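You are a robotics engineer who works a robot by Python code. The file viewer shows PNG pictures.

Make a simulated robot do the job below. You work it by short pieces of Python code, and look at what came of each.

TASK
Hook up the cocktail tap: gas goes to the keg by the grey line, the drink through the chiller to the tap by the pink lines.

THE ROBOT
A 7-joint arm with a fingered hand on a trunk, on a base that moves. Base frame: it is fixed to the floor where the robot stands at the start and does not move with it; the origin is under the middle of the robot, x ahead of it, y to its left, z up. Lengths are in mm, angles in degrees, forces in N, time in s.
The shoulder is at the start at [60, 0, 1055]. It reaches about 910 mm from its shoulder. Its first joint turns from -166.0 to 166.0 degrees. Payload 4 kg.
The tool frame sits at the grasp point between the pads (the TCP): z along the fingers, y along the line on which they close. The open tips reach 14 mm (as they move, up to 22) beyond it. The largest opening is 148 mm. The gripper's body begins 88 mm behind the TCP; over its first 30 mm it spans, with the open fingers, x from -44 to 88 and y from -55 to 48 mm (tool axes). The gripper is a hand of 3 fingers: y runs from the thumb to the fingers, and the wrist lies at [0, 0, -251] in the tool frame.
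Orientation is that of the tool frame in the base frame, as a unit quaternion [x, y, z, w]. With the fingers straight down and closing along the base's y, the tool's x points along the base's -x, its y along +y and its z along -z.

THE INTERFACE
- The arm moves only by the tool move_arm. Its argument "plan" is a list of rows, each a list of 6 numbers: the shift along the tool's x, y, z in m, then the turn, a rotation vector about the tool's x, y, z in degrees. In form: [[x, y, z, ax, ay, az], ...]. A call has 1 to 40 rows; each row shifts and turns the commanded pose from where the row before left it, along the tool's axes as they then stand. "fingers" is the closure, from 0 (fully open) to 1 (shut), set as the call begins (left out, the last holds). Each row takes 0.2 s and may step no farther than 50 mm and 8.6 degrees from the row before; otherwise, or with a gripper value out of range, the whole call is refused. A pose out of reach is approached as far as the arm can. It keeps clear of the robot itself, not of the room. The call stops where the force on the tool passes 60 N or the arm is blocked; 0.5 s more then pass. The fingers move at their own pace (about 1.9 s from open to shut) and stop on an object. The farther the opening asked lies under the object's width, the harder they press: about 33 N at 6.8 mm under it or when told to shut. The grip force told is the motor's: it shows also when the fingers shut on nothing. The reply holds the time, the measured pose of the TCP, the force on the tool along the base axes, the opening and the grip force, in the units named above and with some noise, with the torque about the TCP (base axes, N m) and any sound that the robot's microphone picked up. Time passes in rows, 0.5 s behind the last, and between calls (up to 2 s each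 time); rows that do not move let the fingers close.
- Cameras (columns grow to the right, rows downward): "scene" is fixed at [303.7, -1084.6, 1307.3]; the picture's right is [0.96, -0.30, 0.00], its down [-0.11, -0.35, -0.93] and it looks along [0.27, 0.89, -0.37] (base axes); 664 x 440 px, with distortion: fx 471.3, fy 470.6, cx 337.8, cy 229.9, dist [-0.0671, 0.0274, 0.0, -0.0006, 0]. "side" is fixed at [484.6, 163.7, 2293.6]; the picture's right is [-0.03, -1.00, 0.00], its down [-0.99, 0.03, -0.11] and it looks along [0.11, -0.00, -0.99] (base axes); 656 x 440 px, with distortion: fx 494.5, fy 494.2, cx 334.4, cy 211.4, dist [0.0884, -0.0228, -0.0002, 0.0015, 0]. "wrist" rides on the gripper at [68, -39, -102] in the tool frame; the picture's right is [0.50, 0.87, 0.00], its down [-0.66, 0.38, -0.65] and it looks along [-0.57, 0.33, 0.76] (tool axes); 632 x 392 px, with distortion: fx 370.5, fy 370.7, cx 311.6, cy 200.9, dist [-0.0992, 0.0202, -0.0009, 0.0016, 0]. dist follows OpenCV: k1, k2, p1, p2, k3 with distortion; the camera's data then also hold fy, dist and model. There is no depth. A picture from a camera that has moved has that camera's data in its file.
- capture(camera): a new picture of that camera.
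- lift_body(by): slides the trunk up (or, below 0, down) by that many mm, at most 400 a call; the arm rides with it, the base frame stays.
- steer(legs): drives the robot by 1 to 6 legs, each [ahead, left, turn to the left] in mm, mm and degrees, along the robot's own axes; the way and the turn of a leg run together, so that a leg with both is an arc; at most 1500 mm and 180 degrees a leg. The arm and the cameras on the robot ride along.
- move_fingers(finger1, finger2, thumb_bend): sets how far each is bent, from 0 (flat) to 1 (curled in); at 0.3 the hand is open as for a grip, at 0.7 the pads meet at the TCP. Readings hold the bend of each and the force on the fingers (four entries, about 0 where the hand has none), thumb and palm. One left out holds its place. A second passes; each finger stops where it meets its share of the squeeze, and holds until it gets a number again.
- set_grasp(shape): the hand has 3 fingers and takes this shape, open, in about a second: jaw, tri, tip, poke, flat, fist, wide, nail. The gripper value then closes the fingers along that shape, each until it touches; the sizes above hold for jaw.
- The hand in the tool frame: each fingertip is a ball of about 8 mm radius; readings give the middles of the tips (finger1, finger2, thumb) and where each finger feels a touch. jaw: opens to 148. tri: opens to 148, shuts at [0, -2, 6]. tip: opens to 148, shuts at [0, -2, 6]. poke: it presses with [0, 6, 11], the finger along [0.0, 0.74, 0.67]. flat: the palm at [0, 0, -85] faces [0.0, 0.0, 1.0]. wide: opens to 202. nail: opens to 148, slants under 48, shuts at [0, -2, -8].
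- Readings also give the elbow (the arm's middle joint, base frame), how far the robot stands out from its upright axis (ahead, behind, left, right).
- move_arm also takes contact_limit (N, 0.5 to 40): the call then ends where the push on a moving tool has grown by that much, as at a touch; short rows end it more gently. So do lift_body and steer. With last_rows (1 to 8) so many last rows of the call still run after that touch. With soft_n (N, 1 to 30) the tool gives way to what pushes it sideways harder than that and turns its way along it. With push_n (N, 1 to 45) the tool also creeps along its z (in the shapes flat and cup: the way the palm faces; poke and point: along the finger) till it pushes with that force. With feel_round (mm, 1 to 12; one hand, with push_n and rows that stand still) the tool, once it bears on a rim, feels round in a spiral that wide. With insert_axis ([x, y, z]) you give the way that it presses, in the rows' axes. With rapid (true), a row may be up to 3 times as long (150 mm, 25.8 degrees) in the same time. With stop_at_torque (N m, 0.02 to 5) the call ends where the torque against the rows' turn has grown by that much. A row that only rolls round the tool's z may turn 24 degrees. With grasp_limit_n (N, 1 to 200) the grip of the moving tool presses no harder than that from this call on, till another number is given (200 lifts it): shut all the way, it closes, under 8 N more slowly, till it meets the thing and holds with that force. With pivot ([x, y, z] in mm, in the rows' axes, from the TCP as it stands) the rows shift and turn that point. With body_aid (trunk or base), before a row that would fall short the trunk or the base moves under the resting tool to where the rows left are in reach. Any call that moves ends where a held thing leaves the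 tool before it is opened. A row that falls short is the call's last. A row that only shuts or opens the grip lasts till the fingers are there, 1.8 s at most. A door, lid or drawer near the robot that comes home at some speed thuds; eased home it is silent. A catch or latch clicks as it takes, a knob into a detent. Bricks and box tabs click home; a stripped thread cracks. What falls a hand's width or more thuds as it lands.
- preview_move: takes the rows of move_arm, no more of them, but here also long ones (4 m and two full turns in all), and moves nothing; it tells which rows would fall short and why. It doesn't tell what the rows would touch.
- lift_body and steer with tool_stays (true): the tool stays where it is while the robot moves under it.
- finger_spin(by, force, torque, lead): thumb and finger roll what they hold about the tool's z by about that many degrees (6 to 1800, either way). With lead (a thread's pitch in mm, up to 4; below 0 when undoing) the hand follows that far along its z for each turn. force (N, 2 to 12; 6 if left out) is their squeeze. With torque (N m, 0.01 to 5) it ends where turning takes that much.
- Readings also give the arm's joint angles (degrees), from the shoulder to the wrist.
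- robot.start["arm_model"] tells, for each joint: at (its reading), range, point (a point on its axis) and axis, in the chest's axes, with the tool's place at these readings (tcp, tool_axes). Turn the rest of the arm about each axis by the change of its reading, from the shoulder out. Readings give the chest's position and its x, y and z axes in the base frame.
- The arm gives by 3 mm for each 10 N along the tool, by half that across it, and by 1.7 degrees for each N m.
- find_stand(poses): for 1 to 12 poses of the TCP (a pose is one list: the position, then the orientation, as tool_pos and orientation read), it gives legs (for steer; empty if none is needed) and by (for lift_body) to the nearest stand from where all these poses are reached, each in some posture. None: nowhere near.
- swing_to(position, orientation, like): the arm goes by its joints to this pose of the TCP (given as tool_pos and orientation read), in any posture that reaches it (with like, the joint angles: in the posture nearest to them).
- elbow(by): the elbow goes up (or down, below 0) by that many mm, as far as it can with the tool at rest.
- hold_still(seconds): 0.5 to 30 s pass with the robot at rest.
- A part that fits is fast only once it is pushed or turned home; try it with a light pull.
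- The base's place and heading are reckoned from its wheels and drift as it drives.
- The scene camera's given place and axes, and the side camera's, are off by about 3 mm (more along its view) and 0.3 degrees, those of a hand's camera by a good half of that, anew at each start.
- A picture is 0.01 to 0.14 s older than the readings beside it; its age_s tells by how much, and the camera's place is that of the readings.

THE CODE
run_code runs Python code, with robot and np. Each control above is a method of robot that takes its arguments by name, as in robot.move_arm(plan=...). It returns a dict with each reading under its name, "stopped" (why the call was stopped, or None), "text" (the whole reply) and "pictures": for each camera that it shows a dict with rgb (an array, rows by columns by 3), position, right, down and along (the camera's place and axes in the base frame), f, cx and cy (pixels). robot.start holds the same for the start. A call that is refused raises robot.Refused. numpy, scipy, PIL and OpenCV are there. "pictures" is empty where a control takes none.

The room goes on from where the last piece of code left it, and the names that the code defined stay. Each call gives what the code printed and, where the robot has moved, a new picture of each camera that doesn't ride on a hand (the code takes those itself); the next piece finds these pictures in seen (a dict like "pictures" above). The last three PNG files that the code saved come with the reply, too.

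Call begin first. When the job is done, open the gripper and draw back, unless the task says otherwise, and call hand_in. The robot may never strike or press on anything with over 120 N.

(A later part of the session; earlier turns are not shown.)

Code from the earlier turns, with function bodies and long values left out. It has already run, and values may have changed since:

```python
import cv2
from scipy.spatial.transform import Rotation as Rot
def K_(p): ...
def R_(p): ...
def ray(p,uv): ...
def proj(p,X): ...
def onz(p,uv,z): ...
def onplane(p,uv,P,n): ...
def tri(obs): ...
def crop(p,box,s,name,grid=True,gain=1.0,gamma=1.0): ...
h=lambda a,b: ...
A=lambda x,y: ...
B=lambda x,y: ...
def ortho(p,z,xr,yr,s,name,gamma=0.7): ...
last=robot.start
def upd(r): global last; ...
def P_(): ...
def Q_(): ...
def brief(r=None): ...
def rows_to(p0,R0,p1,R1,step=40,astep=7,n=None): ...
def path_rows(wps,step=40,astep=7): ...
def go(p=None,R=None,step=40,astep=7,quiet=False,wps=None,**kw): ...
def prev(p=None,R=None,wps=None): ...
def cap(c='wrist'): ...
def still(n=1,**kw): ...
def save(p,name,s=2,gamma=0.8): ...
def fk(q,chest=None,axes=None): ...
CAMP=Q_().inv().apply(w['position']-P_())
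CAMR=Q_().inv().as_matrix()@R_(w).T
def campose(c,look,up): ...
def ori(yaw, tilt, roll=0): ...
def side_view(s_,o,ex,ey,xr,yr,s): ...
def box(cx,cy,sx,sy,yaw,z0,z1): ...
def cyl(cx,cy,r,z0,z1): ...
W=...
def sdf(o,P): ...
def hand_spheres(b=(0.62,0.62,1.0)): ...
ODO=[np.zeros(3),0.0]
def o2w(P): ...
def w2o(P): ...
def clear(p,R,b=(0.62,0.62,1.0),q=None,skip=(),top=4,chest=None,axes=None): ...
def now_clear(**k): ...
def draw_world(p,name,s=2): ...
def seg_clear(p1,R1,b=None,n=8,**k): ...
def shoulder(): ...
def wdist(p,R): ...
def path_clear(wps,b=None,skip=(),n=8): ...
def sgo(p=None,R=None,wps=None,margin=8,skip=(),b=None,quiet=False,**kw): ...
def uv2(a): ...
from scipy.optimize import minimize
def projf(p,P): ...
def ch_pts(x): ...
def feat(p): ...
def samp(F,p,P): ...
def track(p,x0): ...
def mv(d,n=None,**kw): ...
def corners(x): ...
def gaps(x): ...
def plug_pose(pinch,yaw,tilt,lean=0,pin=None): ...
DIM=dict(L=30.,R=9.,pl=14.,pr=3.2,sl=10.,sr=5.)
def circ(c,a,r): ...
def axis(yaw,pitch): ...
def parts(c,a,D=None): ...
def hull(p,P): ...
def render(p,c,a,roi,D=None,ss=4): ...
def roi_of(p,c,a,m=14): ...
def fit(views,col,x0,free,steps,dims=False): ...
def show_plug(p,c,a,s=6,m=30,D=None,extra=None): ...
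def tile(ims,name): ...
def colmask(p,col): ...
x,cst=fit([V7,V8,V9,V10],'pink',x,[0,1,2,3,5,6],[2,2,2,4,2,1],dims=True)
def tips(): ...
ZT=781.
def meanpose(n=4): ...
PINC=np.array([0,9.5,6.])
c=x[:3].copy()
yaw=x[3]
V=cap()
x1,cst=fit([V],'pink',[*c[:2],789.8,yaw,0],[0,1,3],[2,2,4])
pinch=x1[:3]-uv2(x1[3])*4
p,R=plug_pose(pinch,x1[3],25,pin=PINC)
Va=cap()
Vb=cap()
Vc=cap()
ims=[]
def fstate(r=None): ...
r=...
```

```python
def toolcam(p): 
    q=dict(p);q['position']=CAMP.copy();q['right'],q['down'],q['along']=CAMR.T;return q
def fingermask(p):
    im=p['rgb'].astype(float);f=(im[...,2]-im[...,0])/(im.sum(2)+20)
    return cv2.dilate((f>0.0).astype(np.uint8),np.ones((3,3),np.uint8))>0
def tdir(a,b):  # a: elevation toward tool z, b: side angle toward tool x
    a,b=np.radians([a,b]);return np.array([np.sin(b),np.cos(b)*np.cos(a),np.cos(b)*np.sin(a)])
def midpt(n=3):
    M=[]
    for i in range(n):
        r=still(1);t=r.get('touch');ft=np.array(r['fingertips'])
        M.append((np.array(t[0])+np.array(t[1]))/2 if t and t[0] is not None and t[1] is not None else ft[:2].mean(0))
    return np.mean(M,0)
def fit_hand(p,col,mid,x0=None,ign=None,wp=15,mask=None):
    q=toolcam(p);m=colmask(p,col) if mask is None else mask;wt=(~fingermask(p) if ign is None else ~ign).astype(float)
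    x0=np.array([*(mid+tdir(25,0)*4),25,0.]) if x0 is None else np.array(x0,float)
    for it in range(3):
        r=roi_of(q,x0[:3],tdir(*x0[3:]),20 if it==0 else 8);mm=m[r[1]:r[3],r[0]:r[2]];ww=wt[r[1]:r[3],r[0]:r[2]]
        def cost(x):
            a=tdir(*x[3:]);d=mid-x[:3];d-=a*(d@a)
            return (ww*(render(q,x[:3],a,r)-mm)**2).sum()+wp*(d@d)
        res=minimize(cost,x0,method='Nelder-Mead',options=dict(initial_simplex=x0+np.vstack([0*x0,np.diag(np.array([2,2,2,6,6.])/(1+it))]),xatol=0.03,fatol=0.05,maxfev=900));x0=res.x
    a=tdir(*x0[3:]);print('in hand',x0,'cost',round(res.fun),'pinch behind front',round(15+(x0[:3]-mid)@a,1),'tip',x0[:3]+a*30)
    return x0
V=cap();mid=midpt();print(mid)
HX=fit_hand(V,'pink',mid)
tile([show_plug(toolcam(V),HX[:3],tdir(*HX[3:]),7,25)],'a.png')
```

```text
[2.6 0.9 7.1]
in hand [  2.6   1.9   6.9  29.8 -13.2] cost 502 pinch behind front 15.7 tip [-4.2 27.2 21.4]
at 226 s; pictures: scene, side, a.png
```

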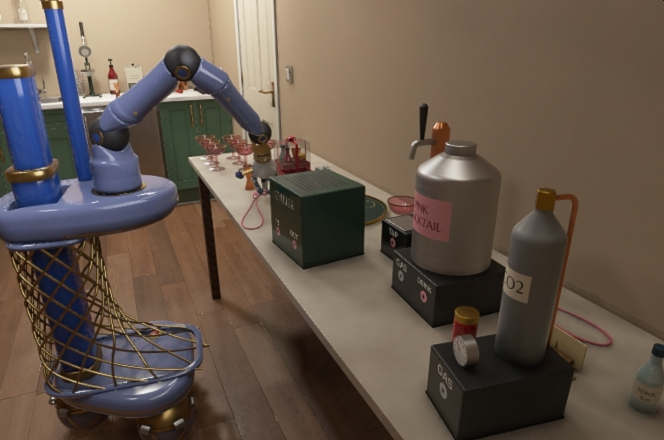

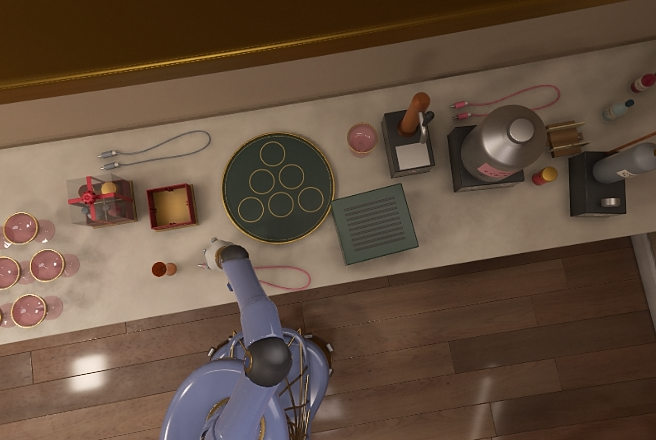

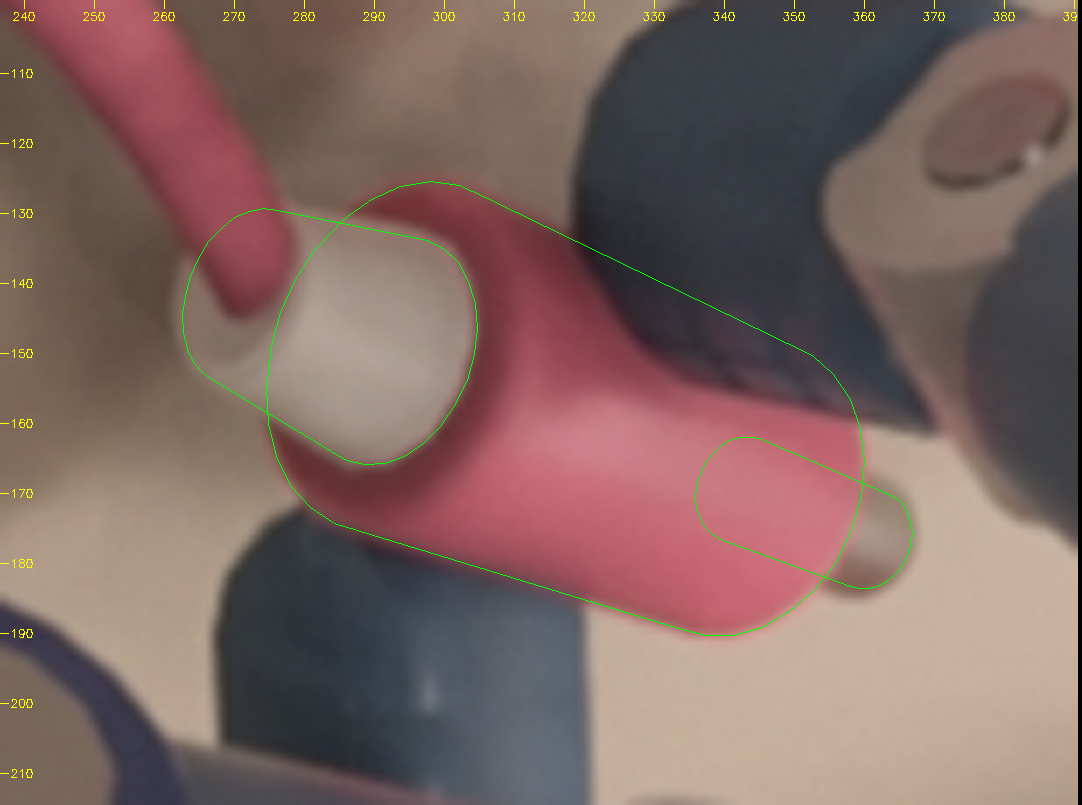

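```python
ODO[0]=np.array([6,-17,0.])
def hold_pose(tip,yaw,lean=0,pitch=0,HX_=None):
    # tool pose that puts the pin's tip at 'tip' with the plug heading 'yaw'
    hx=HX if HX_ is None else HX_
    a=tdir(*hx[3:]);l=np.array([1,0,0.])-a*a[0];l/=np.linalg.norm(l);T=np.array([a,l,np.cross(a,l)]).T
    Rw=Rot.from_euler('ZYX',[yaw,-pitch,lean],degrees=True)
    R=Rw*Rot.from_matrix(T.T)
    return np.array(tip,float)-R.apply(hx[:3]+a*30),R
def plug_now(): 
    a=Q_().apply(tdir(*HX[3:]));return P_()+Q_().apply(HX[:3])+a*30,round(np.degrees(np.arctan2(a[1],a[0])),1),round(np.degrees(np.arcsin(a[2])),1)
print(plug_now())
sgo(wps=[hold_pose([550,540,900],65),hold_pose([560,420,990],35)],step=20);fstate()
V=cap();save(V,'a.png',1)
```

```text
(array([544.4, 568.8, 802.2]), np.float64(63.8), np.float64(-4.5))
at [535.2 396.8 994.1] q [67.6, 26.1, 56.9, 108.4, 7.2, 43.1, -69.3] F [0.6, 0.4, 0.2] path [(29, 'table', 'f2tip', 0.12), (77, 'redbox', 'f2', 0.12)] now [(179, 'tray', 'f2tip'), (183, 'chiller', 'palm')]
[0.65, 0.7, 1.0] [[17.7, 2.9, 7.9], [-11.3, -0.5, 5.2]] [9.1, 9.1] 0.1 [[11.4, 1.3, 8.0], [-6.8, -0.1, 6.0], None] None None
at 229 s; pictures: scene, side, a.png
```

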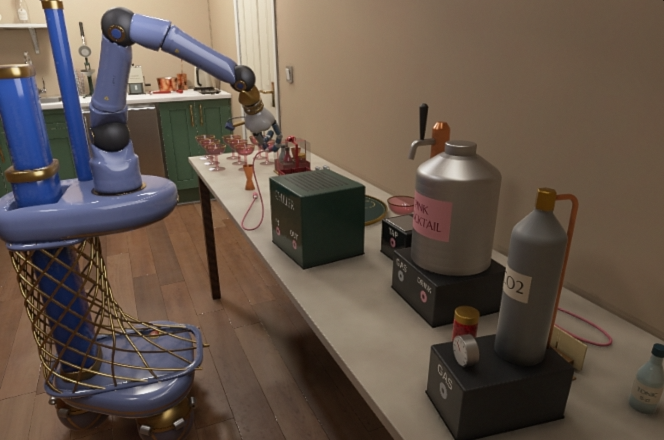

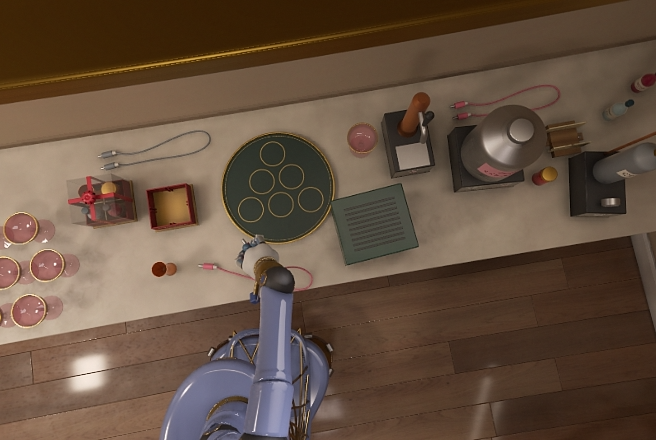

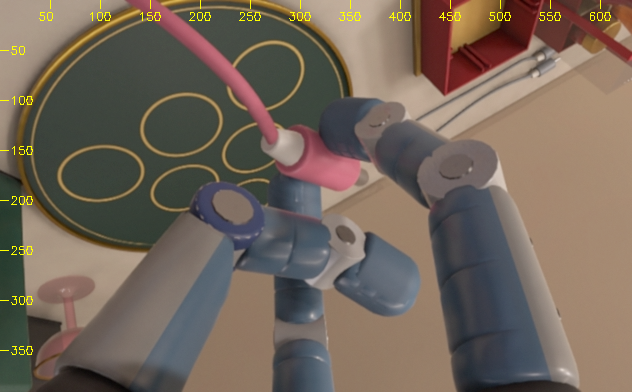

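```python
pin_guess=w2o([501.9,84.3,834]);print(pin_guess)
sgo(wps=[hold_pose([490,260,1000],20),hold_pose([430,130,950],13),hold_pose(pin_guess-uv2(13)*60+[0,0,25],13)],step=20);fstate()
Va=cap();save(Va,'a.png')
```

```text
[495.9 101.3 834. ]
at [402.   77.3 863.8] q [91.6, 47.1, 40.7, 97.1, 1.6, 42.2, -88.4] F [-0.6, 0.2, 0.5] path [(47, 'chiller', 'f2', 1.5), (77, 'table', 'f2tip', 3.0)] now [(77, 'table', 'f2tip'), (81, 'chiller', 'f2')]
[0.65, 0.7, 1.0] [[16.3, 3.3, 8.6], [-11.3, -0.5, 5.2]] [9.0, 9.0] 0.0 [[10.8, 2.1, 8.0], [-5.9, 0.4, 6.3], None] None None
at 235 s; pictures: scene, side, a.png
```

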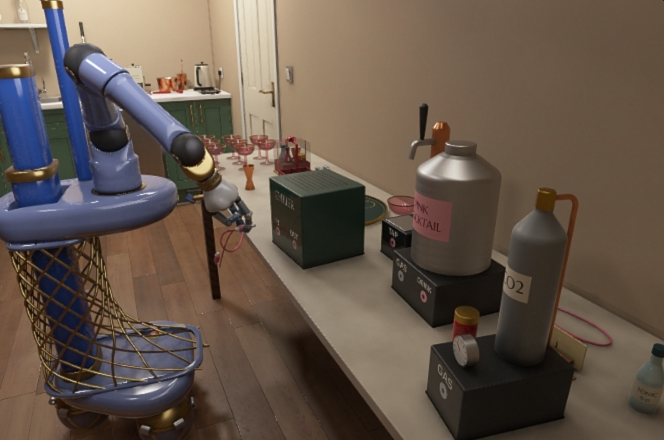

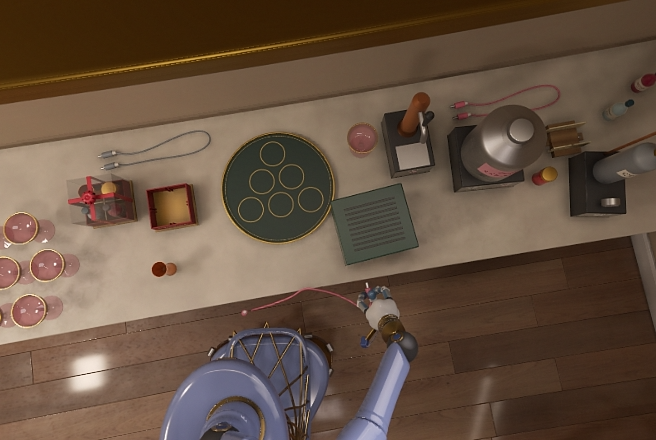

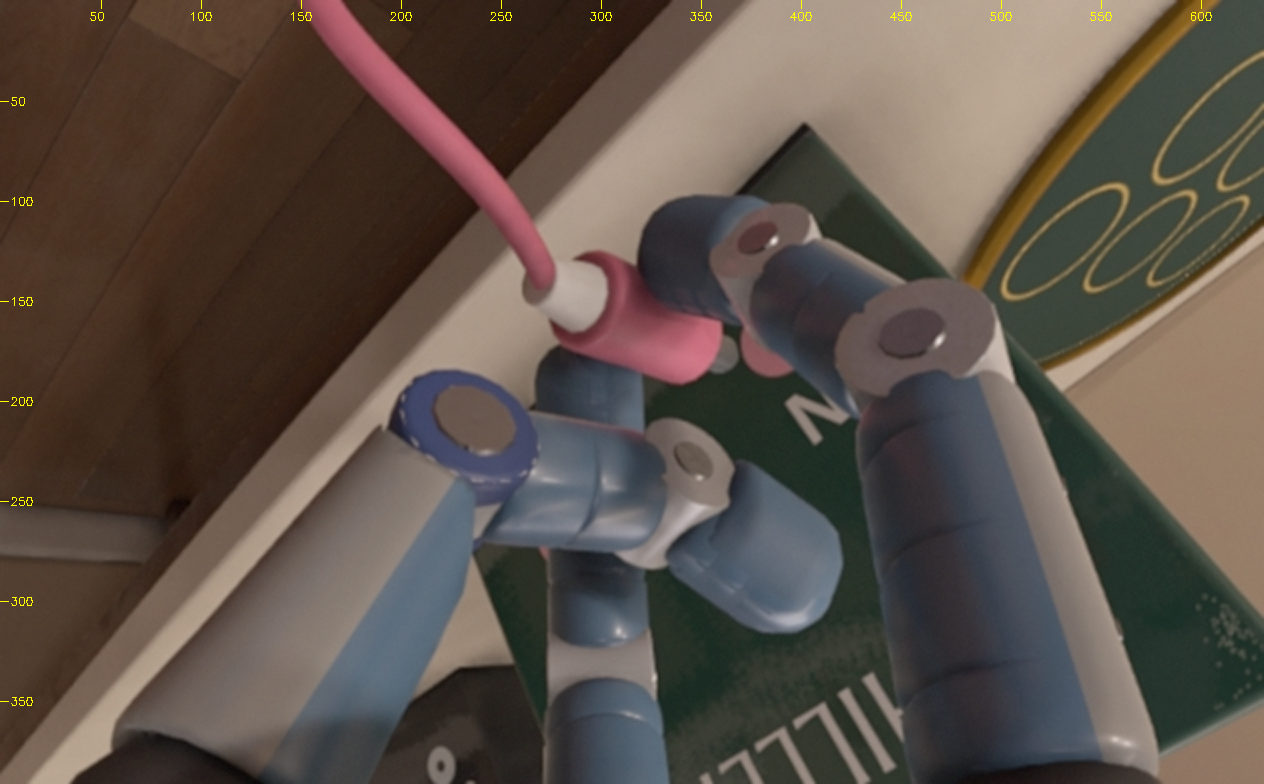

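```python
upd(robot.hold_still(seconds=3));fstate()
s_=cap('scene');crop(s_,(130,150,330,440),4,'a.png',gamma=0.7)
s_=cap('side');crop(s_,(200,240,430,380),5,'b.png',gamma=0.7);
```

```text
[0.66, 0.7, 1.0] [[14.9, 3.7, 6.5], [-11.3, -0.5, 5.2]] [7.7, 7.7] 0.0 [[10.4, 3.3, 9.8], [-6.5, 3.3, 12.1], None] [-0.01, 0.05, -0.55] None
at 242 s; pictures: scene, side, a.png, b.png
```

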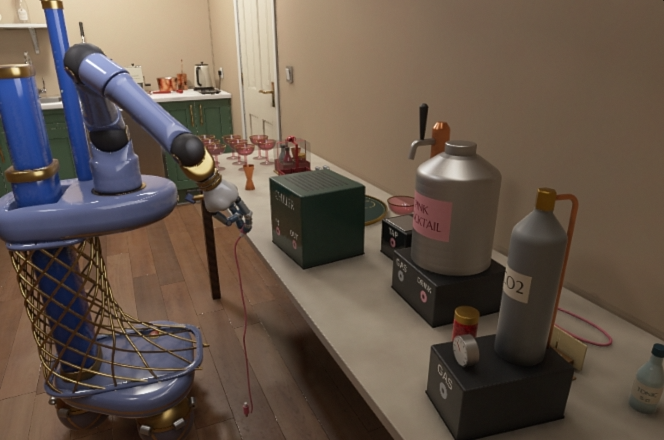

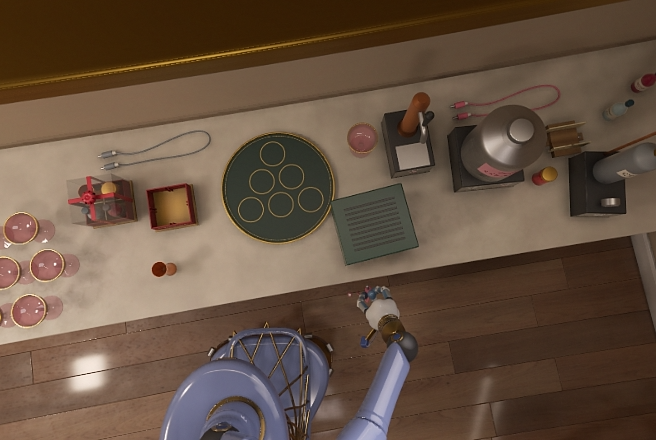

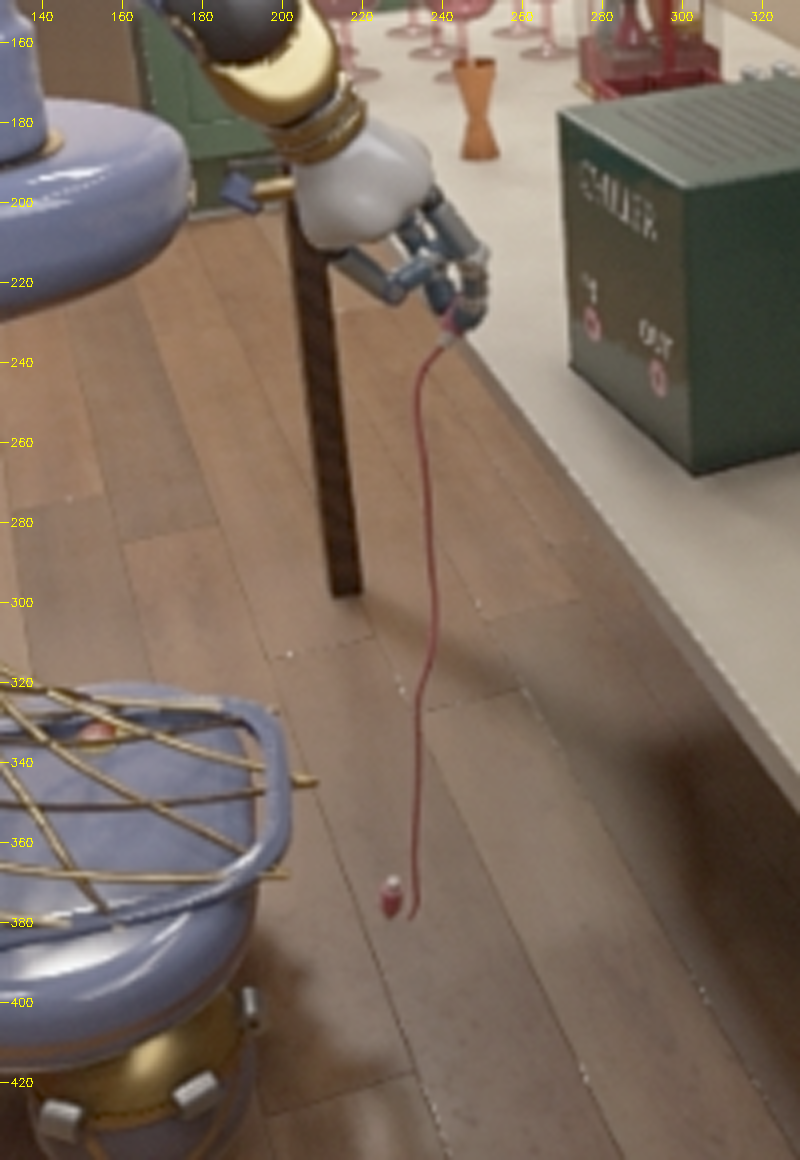

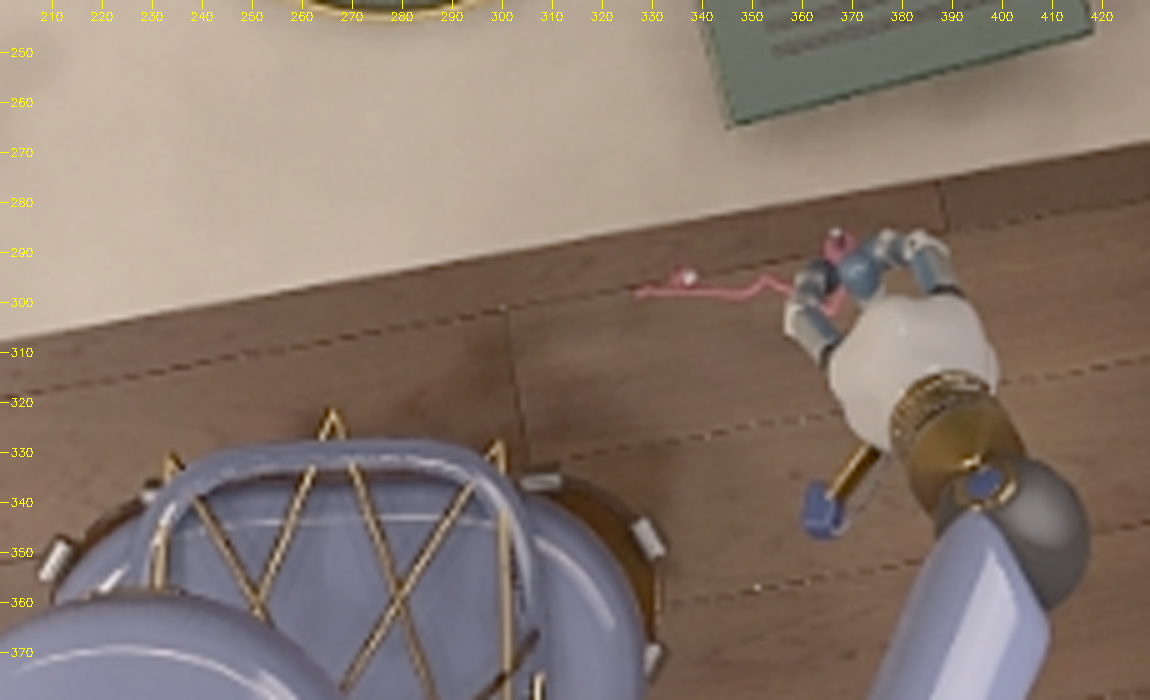

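```python
upd(robot.hold_still(seconds=10));fstate()
V=cap();mid=midpt()
HX=fit_hand(V,'pink',mid,[3,2,8,-25,-13])
print(plug_now())
tile([show_plug(toolcam(V),HX[:3],tdir(*HX[3:]),5,25)],'a.png')
uvs=[]
for i in range(6):
    s_=cap('scene');m=colmask(s_,'pink')[350:440,190:300];yy,xx=np.nonzero(m>0.6);uvs.append((round(last['clock'],1),xx[yy>yy.max()-8].mean().round()+190,yy.max()+350))
print(uvs)
```

```text
[0.66, 0.69, 1.0] [[14.8, 2.1, 7.1], [-11.3, -0.5, 5.2]] [7.7, 7.9] 0.1 [[9.0, 3.1, 9.0], [-7.2, 2.6, 12.3], None] [-0.08, -0.03, -0.61] None
in hand [  1.6   3.3  11.  -17.7  -8.8] cost 407 pinch behind front 15.2 tip [-3.  31.6  2. ]
(array([428.9,  86.9, 877.8]), np.float64(12.9), np.float64(46.5))
[(257.6, np.float64(259.0), np.int64(435)), (257.6, np.float64(246.0), np.int64(410)), (257.6, np.float64(257.0), np.int64(424)), (257.6, np.float64(256.0), np.int64(430)), (257.6, np.float64(247.0), np.int64(410)), (257.6, np.float64(261.0), np.int64(432))]
at 262 s; pictures: scene, side, a.png
```

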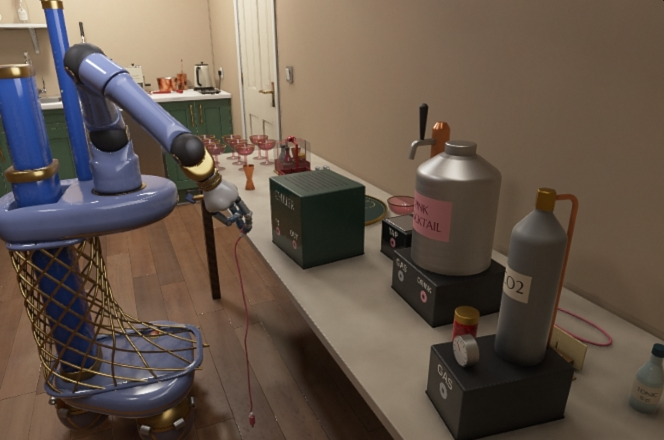

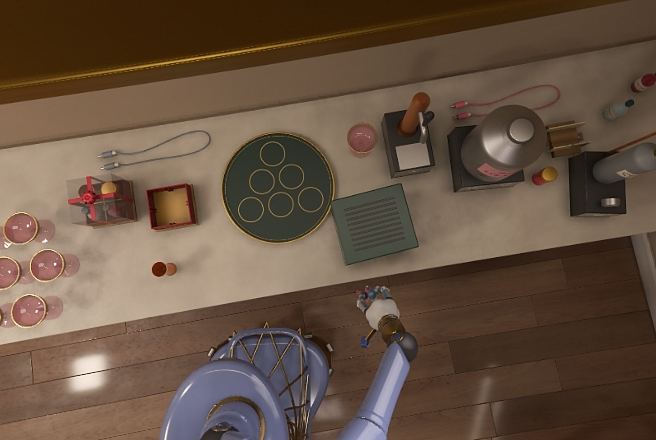

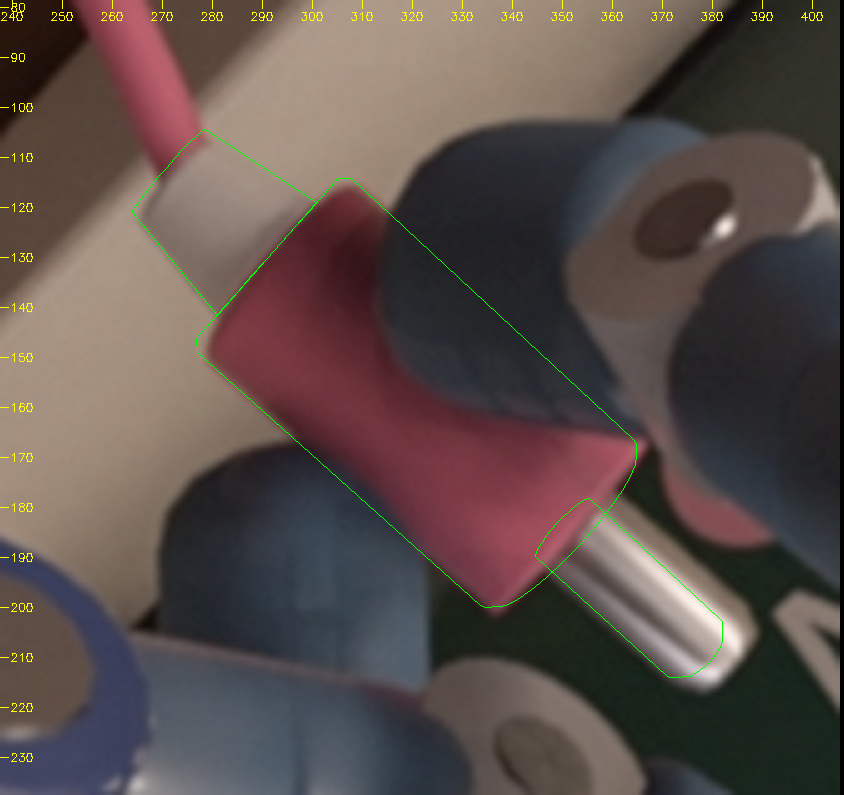

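```python
from scipy.interpolate import CubicSpline
from scipy.spatial.transform import Slerp
def smooth_rows(wps,speed=100.,aspeed=20.,ramp=1.6):
    Ps=[P_()];Rs=[Q_()]
    for q,Rq in wps: Ps.append(Ps[-1] if q is None else np.array(q,float));Rs.append(Rs[-1] if Rq is None else Rq)
    T=np.cumsum([0]+[max(np.linalg.norm(Ps[i+1]-Ps[i])/speed,np.degrees((Rs[i].inv()*Rs[i+1]).magnitude())/aspeed,1e-3) for i in range(len(wps))])
    n=int(np.ceil(T[-1]/0.2));t=np.linspace(0,T[-1],n+1);k=max(1,int(round(ramp/0.2)))
    P=np.stack([np.interp(t,T,np.array(Ps)[:,j]) for j in range(3)],1);Q=Slerp(T,Rot.concatenate(Rs))(t)
    idx=lambda i:np.clip(np.arange(i-k+1,i+1),0,n)
    P2=[P[idx(i)].mean(0) for i in range(n+k)];Q2=[Q[idx(i)].mean() for i in range(n+k)]
    return [[float(v) for v in list(Q2[i].inv().apply(P2[i+1]-P2[i])/1000)+list(np.degrees((Q2[i].inv()*Q2[i+1]).as_rotvec()))] for i in range(len(P2)-1)]
def sm(wps,speed=100.,aspeed=20.,ramp=1.6,margin=8,skip=(),check=True,**kw):
    c=path_clear(wps,None,skip)
    if c[0][0]<margin: raise RuntimeError(f'clearance {c}')
    if check:
        rows=path_rows(wps,45,8)
        if len(rows)>40: rows=path_rows(wps,120,24)
        t=robot.preview_move(plan=rows)['text']
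        if 'every row is in reach' not in t: raise RuntimeError('reach: '+t)
    rows=smooth_rows(wps,speed,aspeed,ramp)
    while rows:
        r=upd(robot.move_arm(plan=rows[:40],**kw));rows=rows[40:]
        if r['stopped'] or 'out of reach' in r['text']: brief();break
    print('at',P_(),'q',last['joint angles'],'path',c[:2],'now',now_clear(skip=skip,top=2));return r
sm([([395,85,1200],ori(5,70,-90))],speed=70);fstate()
r=upd(robot.lift_body(by=95));fstate();print(P_(),last['trunk travel left (down, up)'])
sm([([390,200,1540],ori(0,80,-90))],speed=70);fstate()
```

```text
at [ 395.2   84.6 1199.9] q [137.1, 31.2, 81.4, 102.6, 44.3, 50.6, -93.1] path [(81, 'chiller', 'f2tip', 0.12), (119, 'table', 'f2tip', 0.12)] now [(243, 'chiller', 'f2tip'), (371, 'table', 'upper')]
[0.67, 0.69, 1.0] [[14.8, 2.1, 7.1], [-11.3, -0.5, 5.2]] [7.8, 8.0] 0.0 [[8.1, 2.8, 8.2], [-7.3, 3.5, 12.4], None] None None
[0.67, 0.69, 1.0] [[14.8, 2.1, 7.1], [-11.3, -0.5, 5.2]] [7.9, 8.0] 0.0 [[8.7, 3.4, 9.7], [-6.9, 2.7, 11.9], None] None None
[ 395.9   83.2 1293.9] [-585.0, 5.0]
at [ 388.4  198.9 1541. ] q [156.6, 38.2, 132.1, 92.2, 15.3, 43.5, -41.6] path [(361, 'chiller', 'f2tip', 0.12), (426, 'spout', 'f2tip', 0.12)] now [(437, 'table', 'upper'), (483, 'jigger', 'upper')]
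[0.67, 0.69, 1.0] [[14.0, 1.6, 7.0], [-11.3, 1.8, 4.5]] [7.9, 8.1] 0.1 [[8.5, 2.0, 9.2], [-6.8, 3.2, 12.4], None] None None
at 280 s; pictures: scene, side
```

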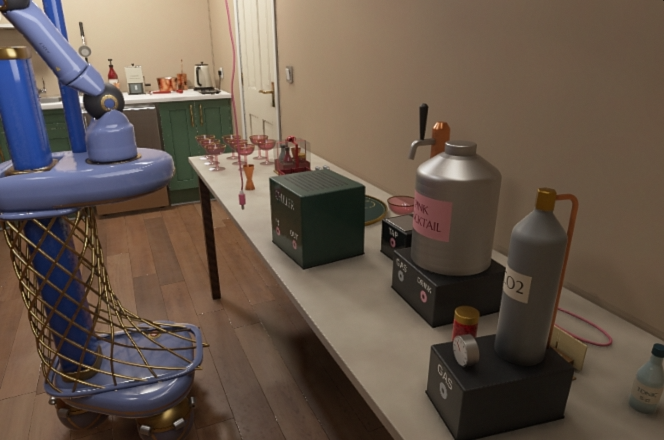

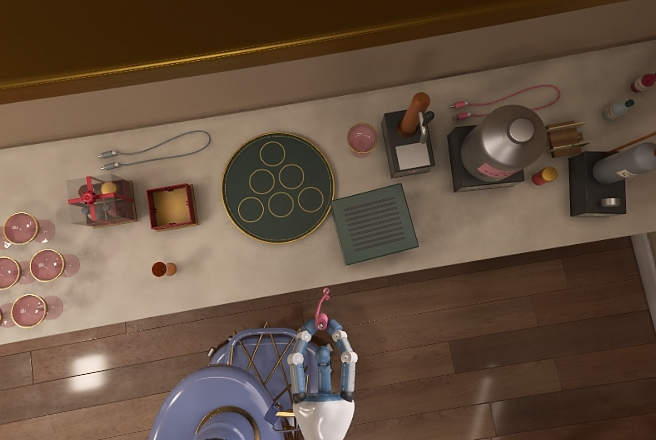

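```python
print('hanging tip',onplane(seen['scene'],(242,209),[0,183,0],[0,1,0]), last['elbow'])
sm([([430,340,1535],ori(0,80,-90)),([780,400,1520],ori(0,80,-90))],speed=70);fstate()
upd(robot.hold_still(seconds=2))
```

```text
hanging tip [415.6 183.  873. ] [-100.1, 358.6, 1428.3]
Traceback (most recent call last):
  File "code42", line 3, in <module>
    sm([([430,340,1535],ori(0,80,-90)),([780,400,1520],ori(0,80,-90))],speed=70);fstate()
    ~~^^^^^^^^^^^^^^^^^^^^^^^^^^^^^^^^^^^^^^^^^^^^^^^^^^^^^^^^^^^^^^^^^^^^^^^^^^
  File "code41", line 20, in sm
    if 'every row is in reach' not in t: raise RuntimeError('reach: '+t)
                                         ^^^^^^^^^^^^^^^^^^^^^^^^^^^^^^^
RuntimeError: reach: would fall short: row 3, 4 (row 3: joint 3 at its end (1 is at the shoulder); short by 17.0 mm and 0.0 degrees; another posture of the arm reaches the last pose; with body_aid the robot looks for a place from which the rows are in reach)
fingertips at the last pose, as now bent (base frame): [[788.0, 415.0, 1517.0], [786.0, 390.0, 1518.0], [748.0, 401.0, 1552.0]]
at 281 s; pictures: scene, side
```

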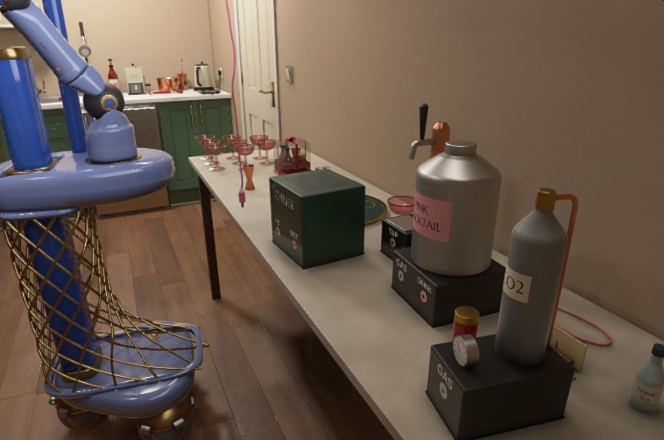

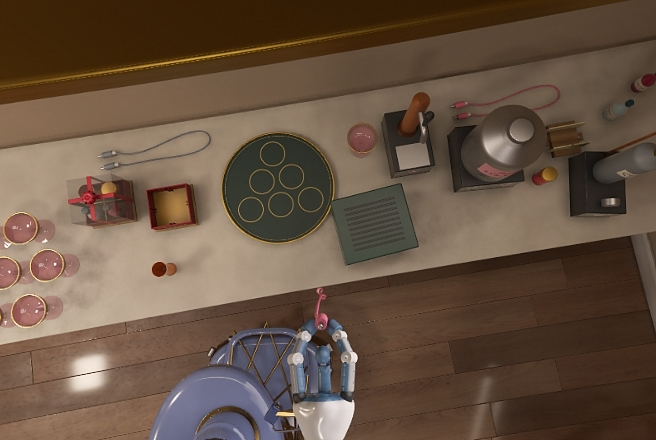

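```python
R8=ori(0,80,-90)
for wps in [[([470,280,1530],R8),([780,400,1500],R8)],[([450,270,1500],R8),([780,400,1490],R8)],[([440,280,1500],ori(0,70,-90)),([760,400,1490],ori(0,75,-90))]]:
    print(robot.preview_move(plan=path_rows(wps,30,8))['text'].split('\n')[0])
```

```text
every row is in reach
every row is in reach
every row is in reach
at 281 s; pictures: scene, side
```

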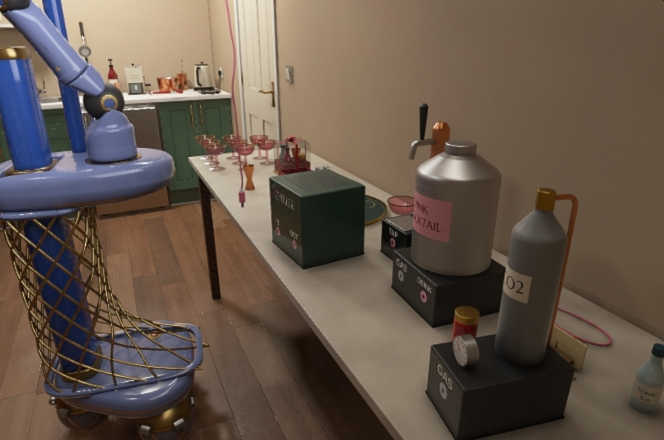

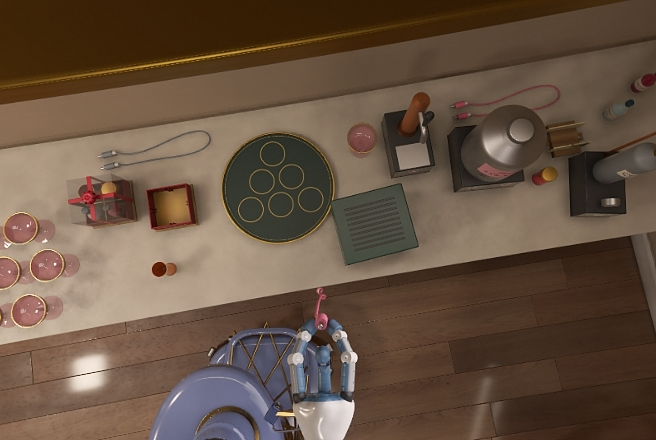

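```python
sm([([470,285,1510],R8),([780,420,1490],R8)],speed=70);fstate()
sm([([780,420,1440],R8),([790,300,1310],ori(0,70,-90)),([680,260,1190],ori(10,55,-90))],speed=60);fstate()
```

```text
at [ 779.5  422.2 1487.5] q [23.2, 22.8, 29.5, 61.2, -20.2, 18.9, 9.1] path [(169, 'wall', 'f1tip', 2.0), (521, 'spout', 'f2tip', 1.5)] now [(169, 'wall', 'f1tip'), (437, 'table', 'upper')]
[0.67, 0.69, 1.0] [[13.5, 1.2, 5.8], [-11.3, 1.8, 4.5]] [7.5, 7.2] 0.0 [[9.5, 3.0, 11.8], [-7.5, 3.2, 13.7], None] None None
at [ 680.6  258.5 1190.2] q [75.1, 41.9, 69.5, 92.0, -20.0, 21.5, -24.5] path [(169, 'wall', 'f1tip', 0.12), (223, 'chiller', 'th', 3.0)] now [(223, 'chiller', 'th'), (285, 'spout', 'f2')]
[0.67, 0.69, 1.0] [[13.5, 1.2, 5.8], [-11.3, 1.8, 4.5]] [7.5, 7.3] 0.1 [[9.2, 2.9, 12.7], [-7.0, 4.5, 13.6], None] None None
at 298 s; pictures: scene, side
```

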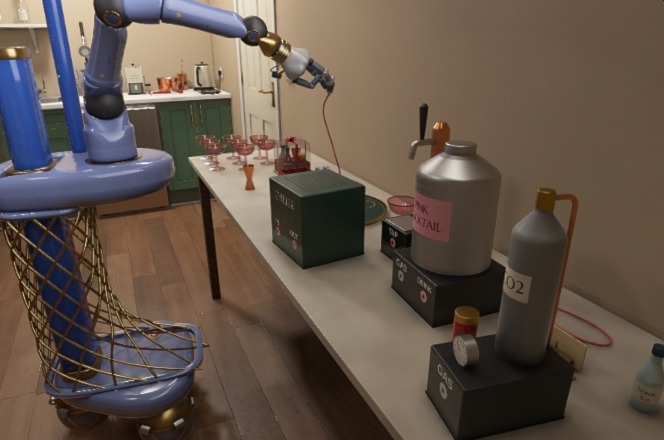

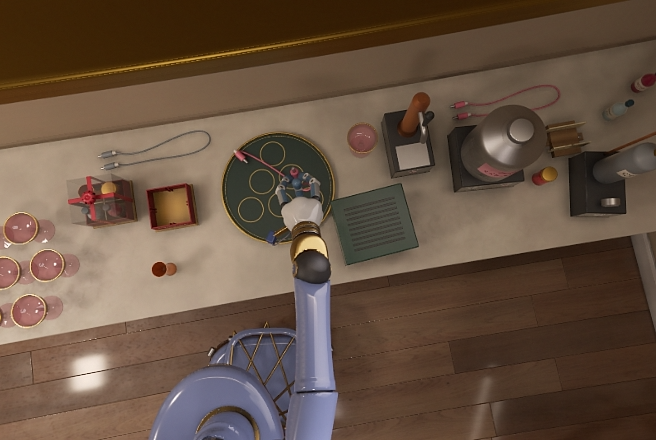

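```python
sm([([590,320,1040],ori(40,30,-90)),([550,420,900],ori(70,5,-90)),([545,510,812],ori(80,-8,-90))],speed=80,aspeed=25);fstate()
V=cap();save(V,'a.png',1)
```

```text
at [543.5 511.5 812.1] q [17.7, 62.5, 39.1, 94.7, -59.6, 50.5, -28.0] path [(16, 'table', 'f1tip', 3.0), (50, 'tray', 'f2tip', 2.62)] now [(16, 'table', 'f1tip'), (59, 'redbox', 'f2')]
[0.67, 0.69, 1.0] [[13.0, 1.8, 7.3], [-11.3, 1.8, 4.5]] [7.4, 7.1] 0.0 [[10.5, 3.4, 13.9], [-5.7, 4.0, 13.6], None] None None
at 306 s; pictures: scene, side, a.png
```

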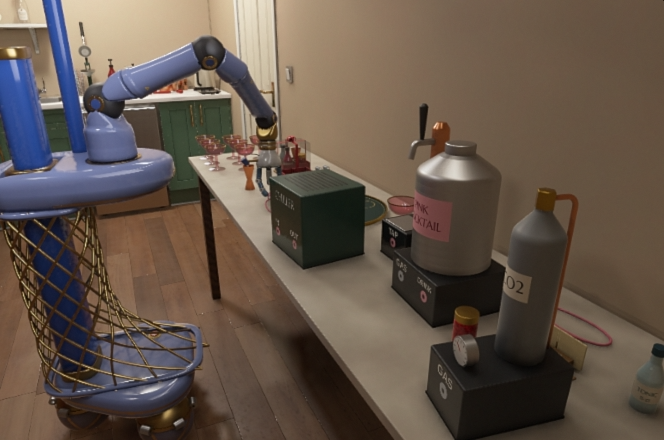

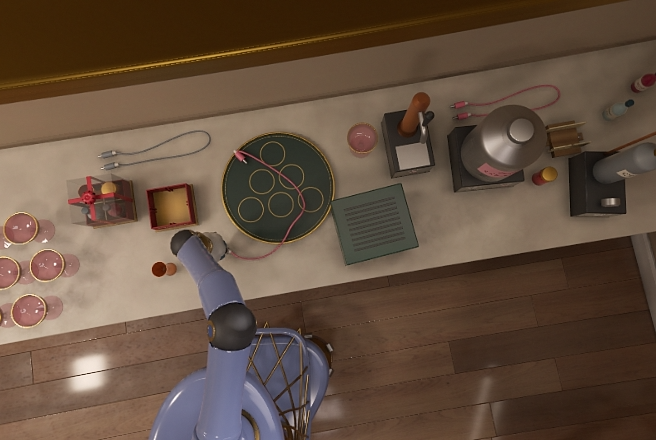

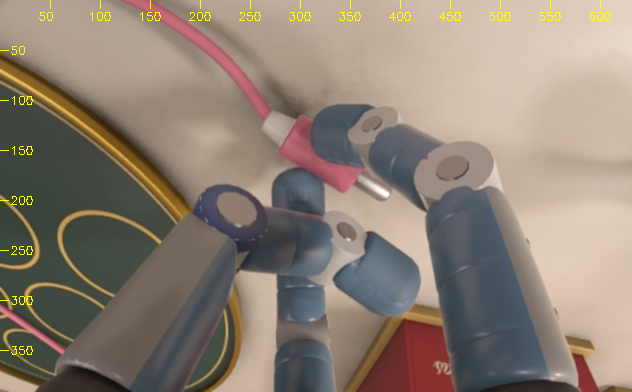

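```python
go(P_()+[0,0,-9],None,step=3,quiet=True)
upd(robot.move_fingers(finger1=0.58,finger2=0.58));fstate()
r=mv([0,0,50],8);print(r['stopped'])
def look_plug(c,yaw,col,two=True,name='a.png'):
    Vs=[cap()]
    x,cst=fit(Vs,col,[c[0],c[1],ZT+8.6,yaw,0],[0,1,3],[4,4,10]);print(x,cst)
    tile([show_plug(p,x[:3],axis(*x[3:5]),4,30) for p in Vs],name);return x
upd(robot.lift_body(by=-0.1)) if False else None
sgo([560,520,850],ori(80,10,-90))
x=look_plug([545,515],70,'pink')
```

```text
[0.57, 0.57, 1.0] [[28.1, 14.5, 5.9], [-27.2, 15.7, 6.1]] [0.1, 0.1] 0.0 None [-0.05, 0.03, 0.72] None
None
at [558.5 521.  849. ] q [32.4, 62.6, 49.9, 96.9, -51.5, 44.1, -42.2] F [-1.3, 0.4, 0.5] path [(57, 'redbox', 'f2tip', 1.0), (57, 'table', 'f1tip', 0.12)] now [(56, 'redbox', 'f2'), (57, 'table', 'f2tip')]
[539.5 514.1 789.6  61.3   0. ] 156.5
at 312 s; pictures: scene, side, a.png
```

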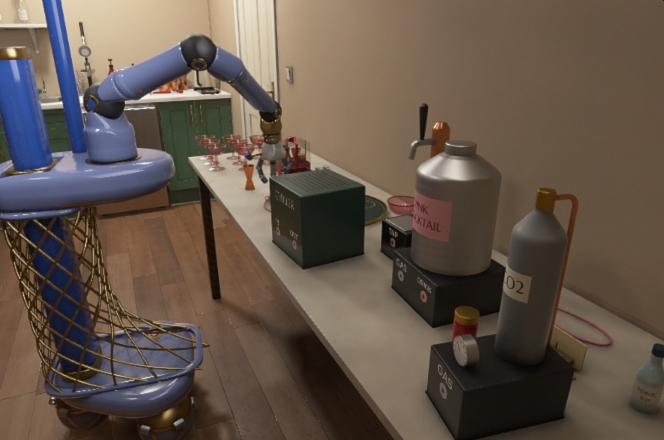

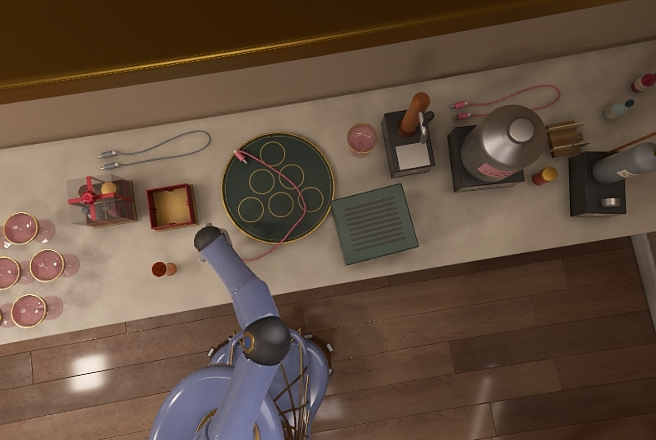

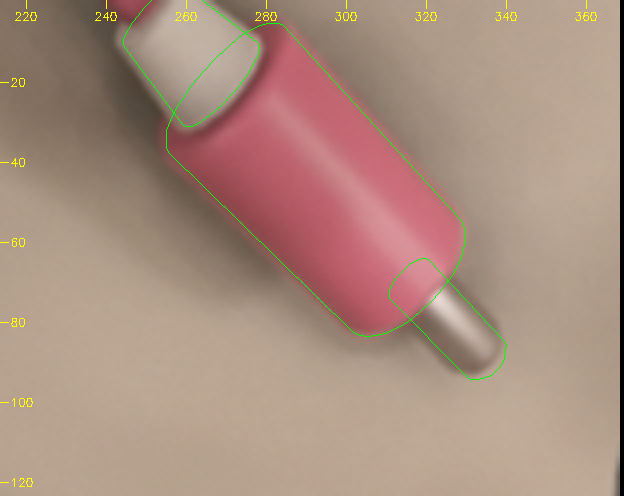

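```python
upd(robot.set_grasp(shape='jaw'))
still(6,fingers=0.72);print(last['fingertips'],last['bend'])
def pen_pose(pinch,yaw,tilt,lean=0,pin=(0,9.5,6)):
    R=Rot.from_rotvec(uv2(yaw)*np.radians(lean))*ori(yaw,tilt,90)
    return np.array(pinch)-R.apply(pin),R
pinch=x[:3]-uv2(x[3])*5;pinch[2]=791
for t in (50,55,60): print(t,clear(*pen_pose(pinch,x[3],t),(0.59,)*3))
p,R=pen_pose(pinch,x[3],55)
sgo(wps=[([520,480,930],ori(70,15,-30)),([520,480,930],ori(61,25,40)),(p+[0,0,90],R),(p+[0,0,35],R)])
V=cap();save(V,'b.png',1)
x=look_plug(x,x[3],'pink')
```

```text
[[25.4, 13.8, 5.3], [-24.8, 14.3, 5.9], [1.0, -28.9, 5.8]] [0.59, 0.59, 0.58]
50 [(-2, 'table', 'f1tip'), (20, 'tray', 'f1'), (88, 'redbox', 'thtip'), (121, 'jigger', 'thtip')]
55 [(-2, 'table', 'f1tip'), (19, 'tray', 'f1'), (90, 'redbox', 'thtip'), (122, 'jigger', 'thtip')]
60 [(-2, 'table', 'f1tip'), (19, 'tray', 'f1'), (92, 'redbox', 'thtip'), (124, 'jigger', 'f2tip')]
at [536.5 507.2 837.5] q [62.0, 78.1, 49.7, 111.7, 23.5, 13.3, 54.1] F [0.6, -0.1, -0.3] path [(33, 'table', 'f1tip', 4.0), (35, 'tray', 'f1', 4.0)] now [(33, 'table', 'f2tip'), (35, 'tray', 'f1')]
[538.7 518.3 789.6  62.    0. ] 591.9
at 323 s; pictures: scene, side, b.png, a.png
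```

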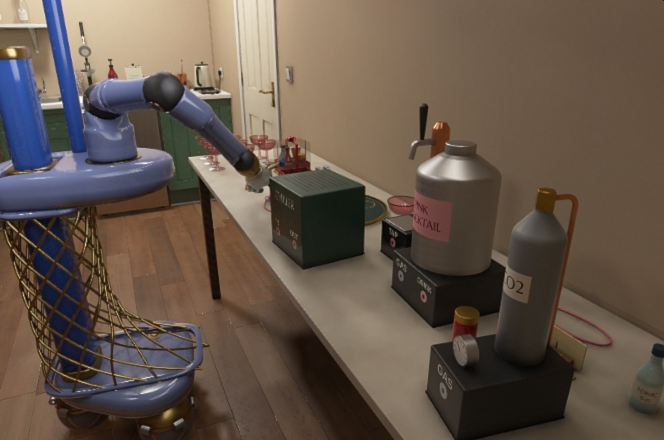

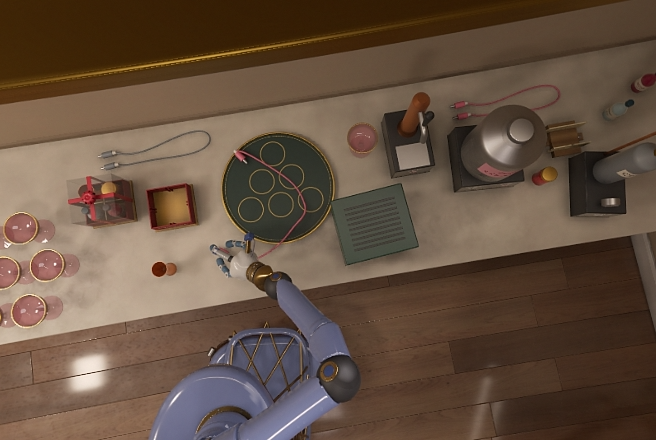

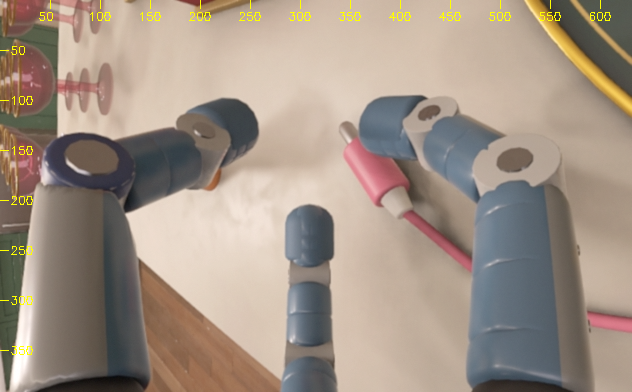

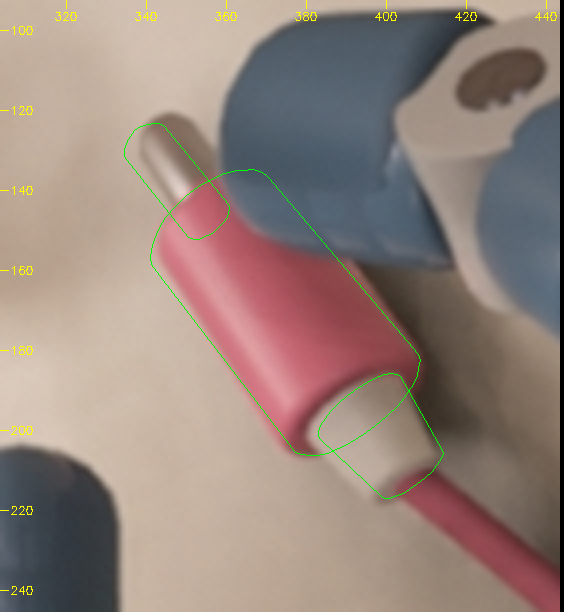

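```python
def fit(views,col,x0,free,steps,dims=False,masks=None,igns=None):
    x0=np.array(x0,float);M=masks or [colmask(p,col) for p in views]
    Wt=[(~g).astype(float) for g in (igns or [fingermask(p) for p in views])]
    for it in range(2):
        rois=[roi_of(p,x0[:3],axis(*x0[3:5]),25 if it==0 else 8) for p in views]
        def cost(y):
            x=x0.copy();x[free]=y;D=dict(DIM)
            if dims: D['L'],D['R']=x[5],x[6]
            return sum((w[r[1]:r[3],r[0]:r[2]]*(render(p,x[:3],axis(*x[3:5]),r,D)-m[r[1]:r[3],r[0]:r[2]])**2).sum() for p,m,r,w in zip(views,M,rois,Wt))
        y=x0[free];res=minimize(cost,y,method='Nelder-Mead',options=dict(initial_simplex=y+np.vstack([0*y,np.diag(np.array(steps,float)/(1+2*it))]),xatol=0.03,fatol=0.05,maxfev=900))
        x0[free]=res.x
    return x0,round(res.fun,1)
x=look_plug(x,x[3],'pink')
pinch=x[:3]-uv2(x[3])*6;pinch[2]=791
p,R=pen_pose(pinch,x[3],55)
go(p+[0,0,12],R,step=6,quiet=True)
r=go(p+[0,0,-5],R,step=1.5,contact_limit=4);print(tips()[:2],r.get('touch'))
mv([0,0,0.8],1)
Va=cap()
r=still(8,fingers=1.0,grasp_limit_n=20);print(r['fingertips'],r['finger forces'],r.get('touch'),r['mean force'],r['gripper_force'])
Vb=cap()
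r=mv([0,0,30],6);r=still(3);print(r['fingertips'],r['finger forces'],r.get('touch'),r['mean force'],r['gripper_force'])
Vc=cap()
tile([crop(v,(210,50,430,260),2.5,None) for v in (Va,Vb,Vc)],'a.png')
```

```text
[539.3 518.3 789.6  58.3   0. ] 268.2
{'stopped': "stopped in row 11: the force on the tool changed by as much as was asked; the commanded pose now lies on the row's line, as far along as the tool got", 'tool_pos': [537.0, 512.7, 802.2], 'orientation': [0.854, -0.241, 0.127, -0.442], 'force': [-0.2, -1.2, 4.3], 'ft_torque': [0.0, 0.02, 0.0], 'opening': 41.9, 'gripper_force': 0.0, 'joint angles': [62.6, 84.6, 49.5, 111.0, 22.9, 7.5, 51.5]}
    ['touch: [[27.2, 21.0, 11.1], [-27.4, 20.6, 11.6], -]', "joints allow a turn about the tool's z of: [160.0, -310.0]", "stopped in row 11: the force on the tool changed by as much as was asked; the commanded pose now lies on the row's line, as far along as the tool got"]
[[556.9 497.4 787.4]
 [513.9 524.  787.8]] [[27.2, 21.0, 11.1], [-27.4, 20.6, 11.6], None]
[[10.1, 0.2, 4.2], [-10.1, 0.9, 3.1], [-0.2, 0.0, 0.8]] [0.0, 0.0, 0.0, 0.0, 0.1, 0.1] None [0.07, 0.15, 1.91] 13.9
[[5.1, 2.1, 5.1], [-5.3, 1.9, 5.8], [0.2, -7.0, 4.4]] [0.1, 0.1, 0.1, 0.0, 0.0, 0.1] None [0.27, 0.15, 2.18] 20.3
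at 333 s; pictures: scene, side, a.png
```

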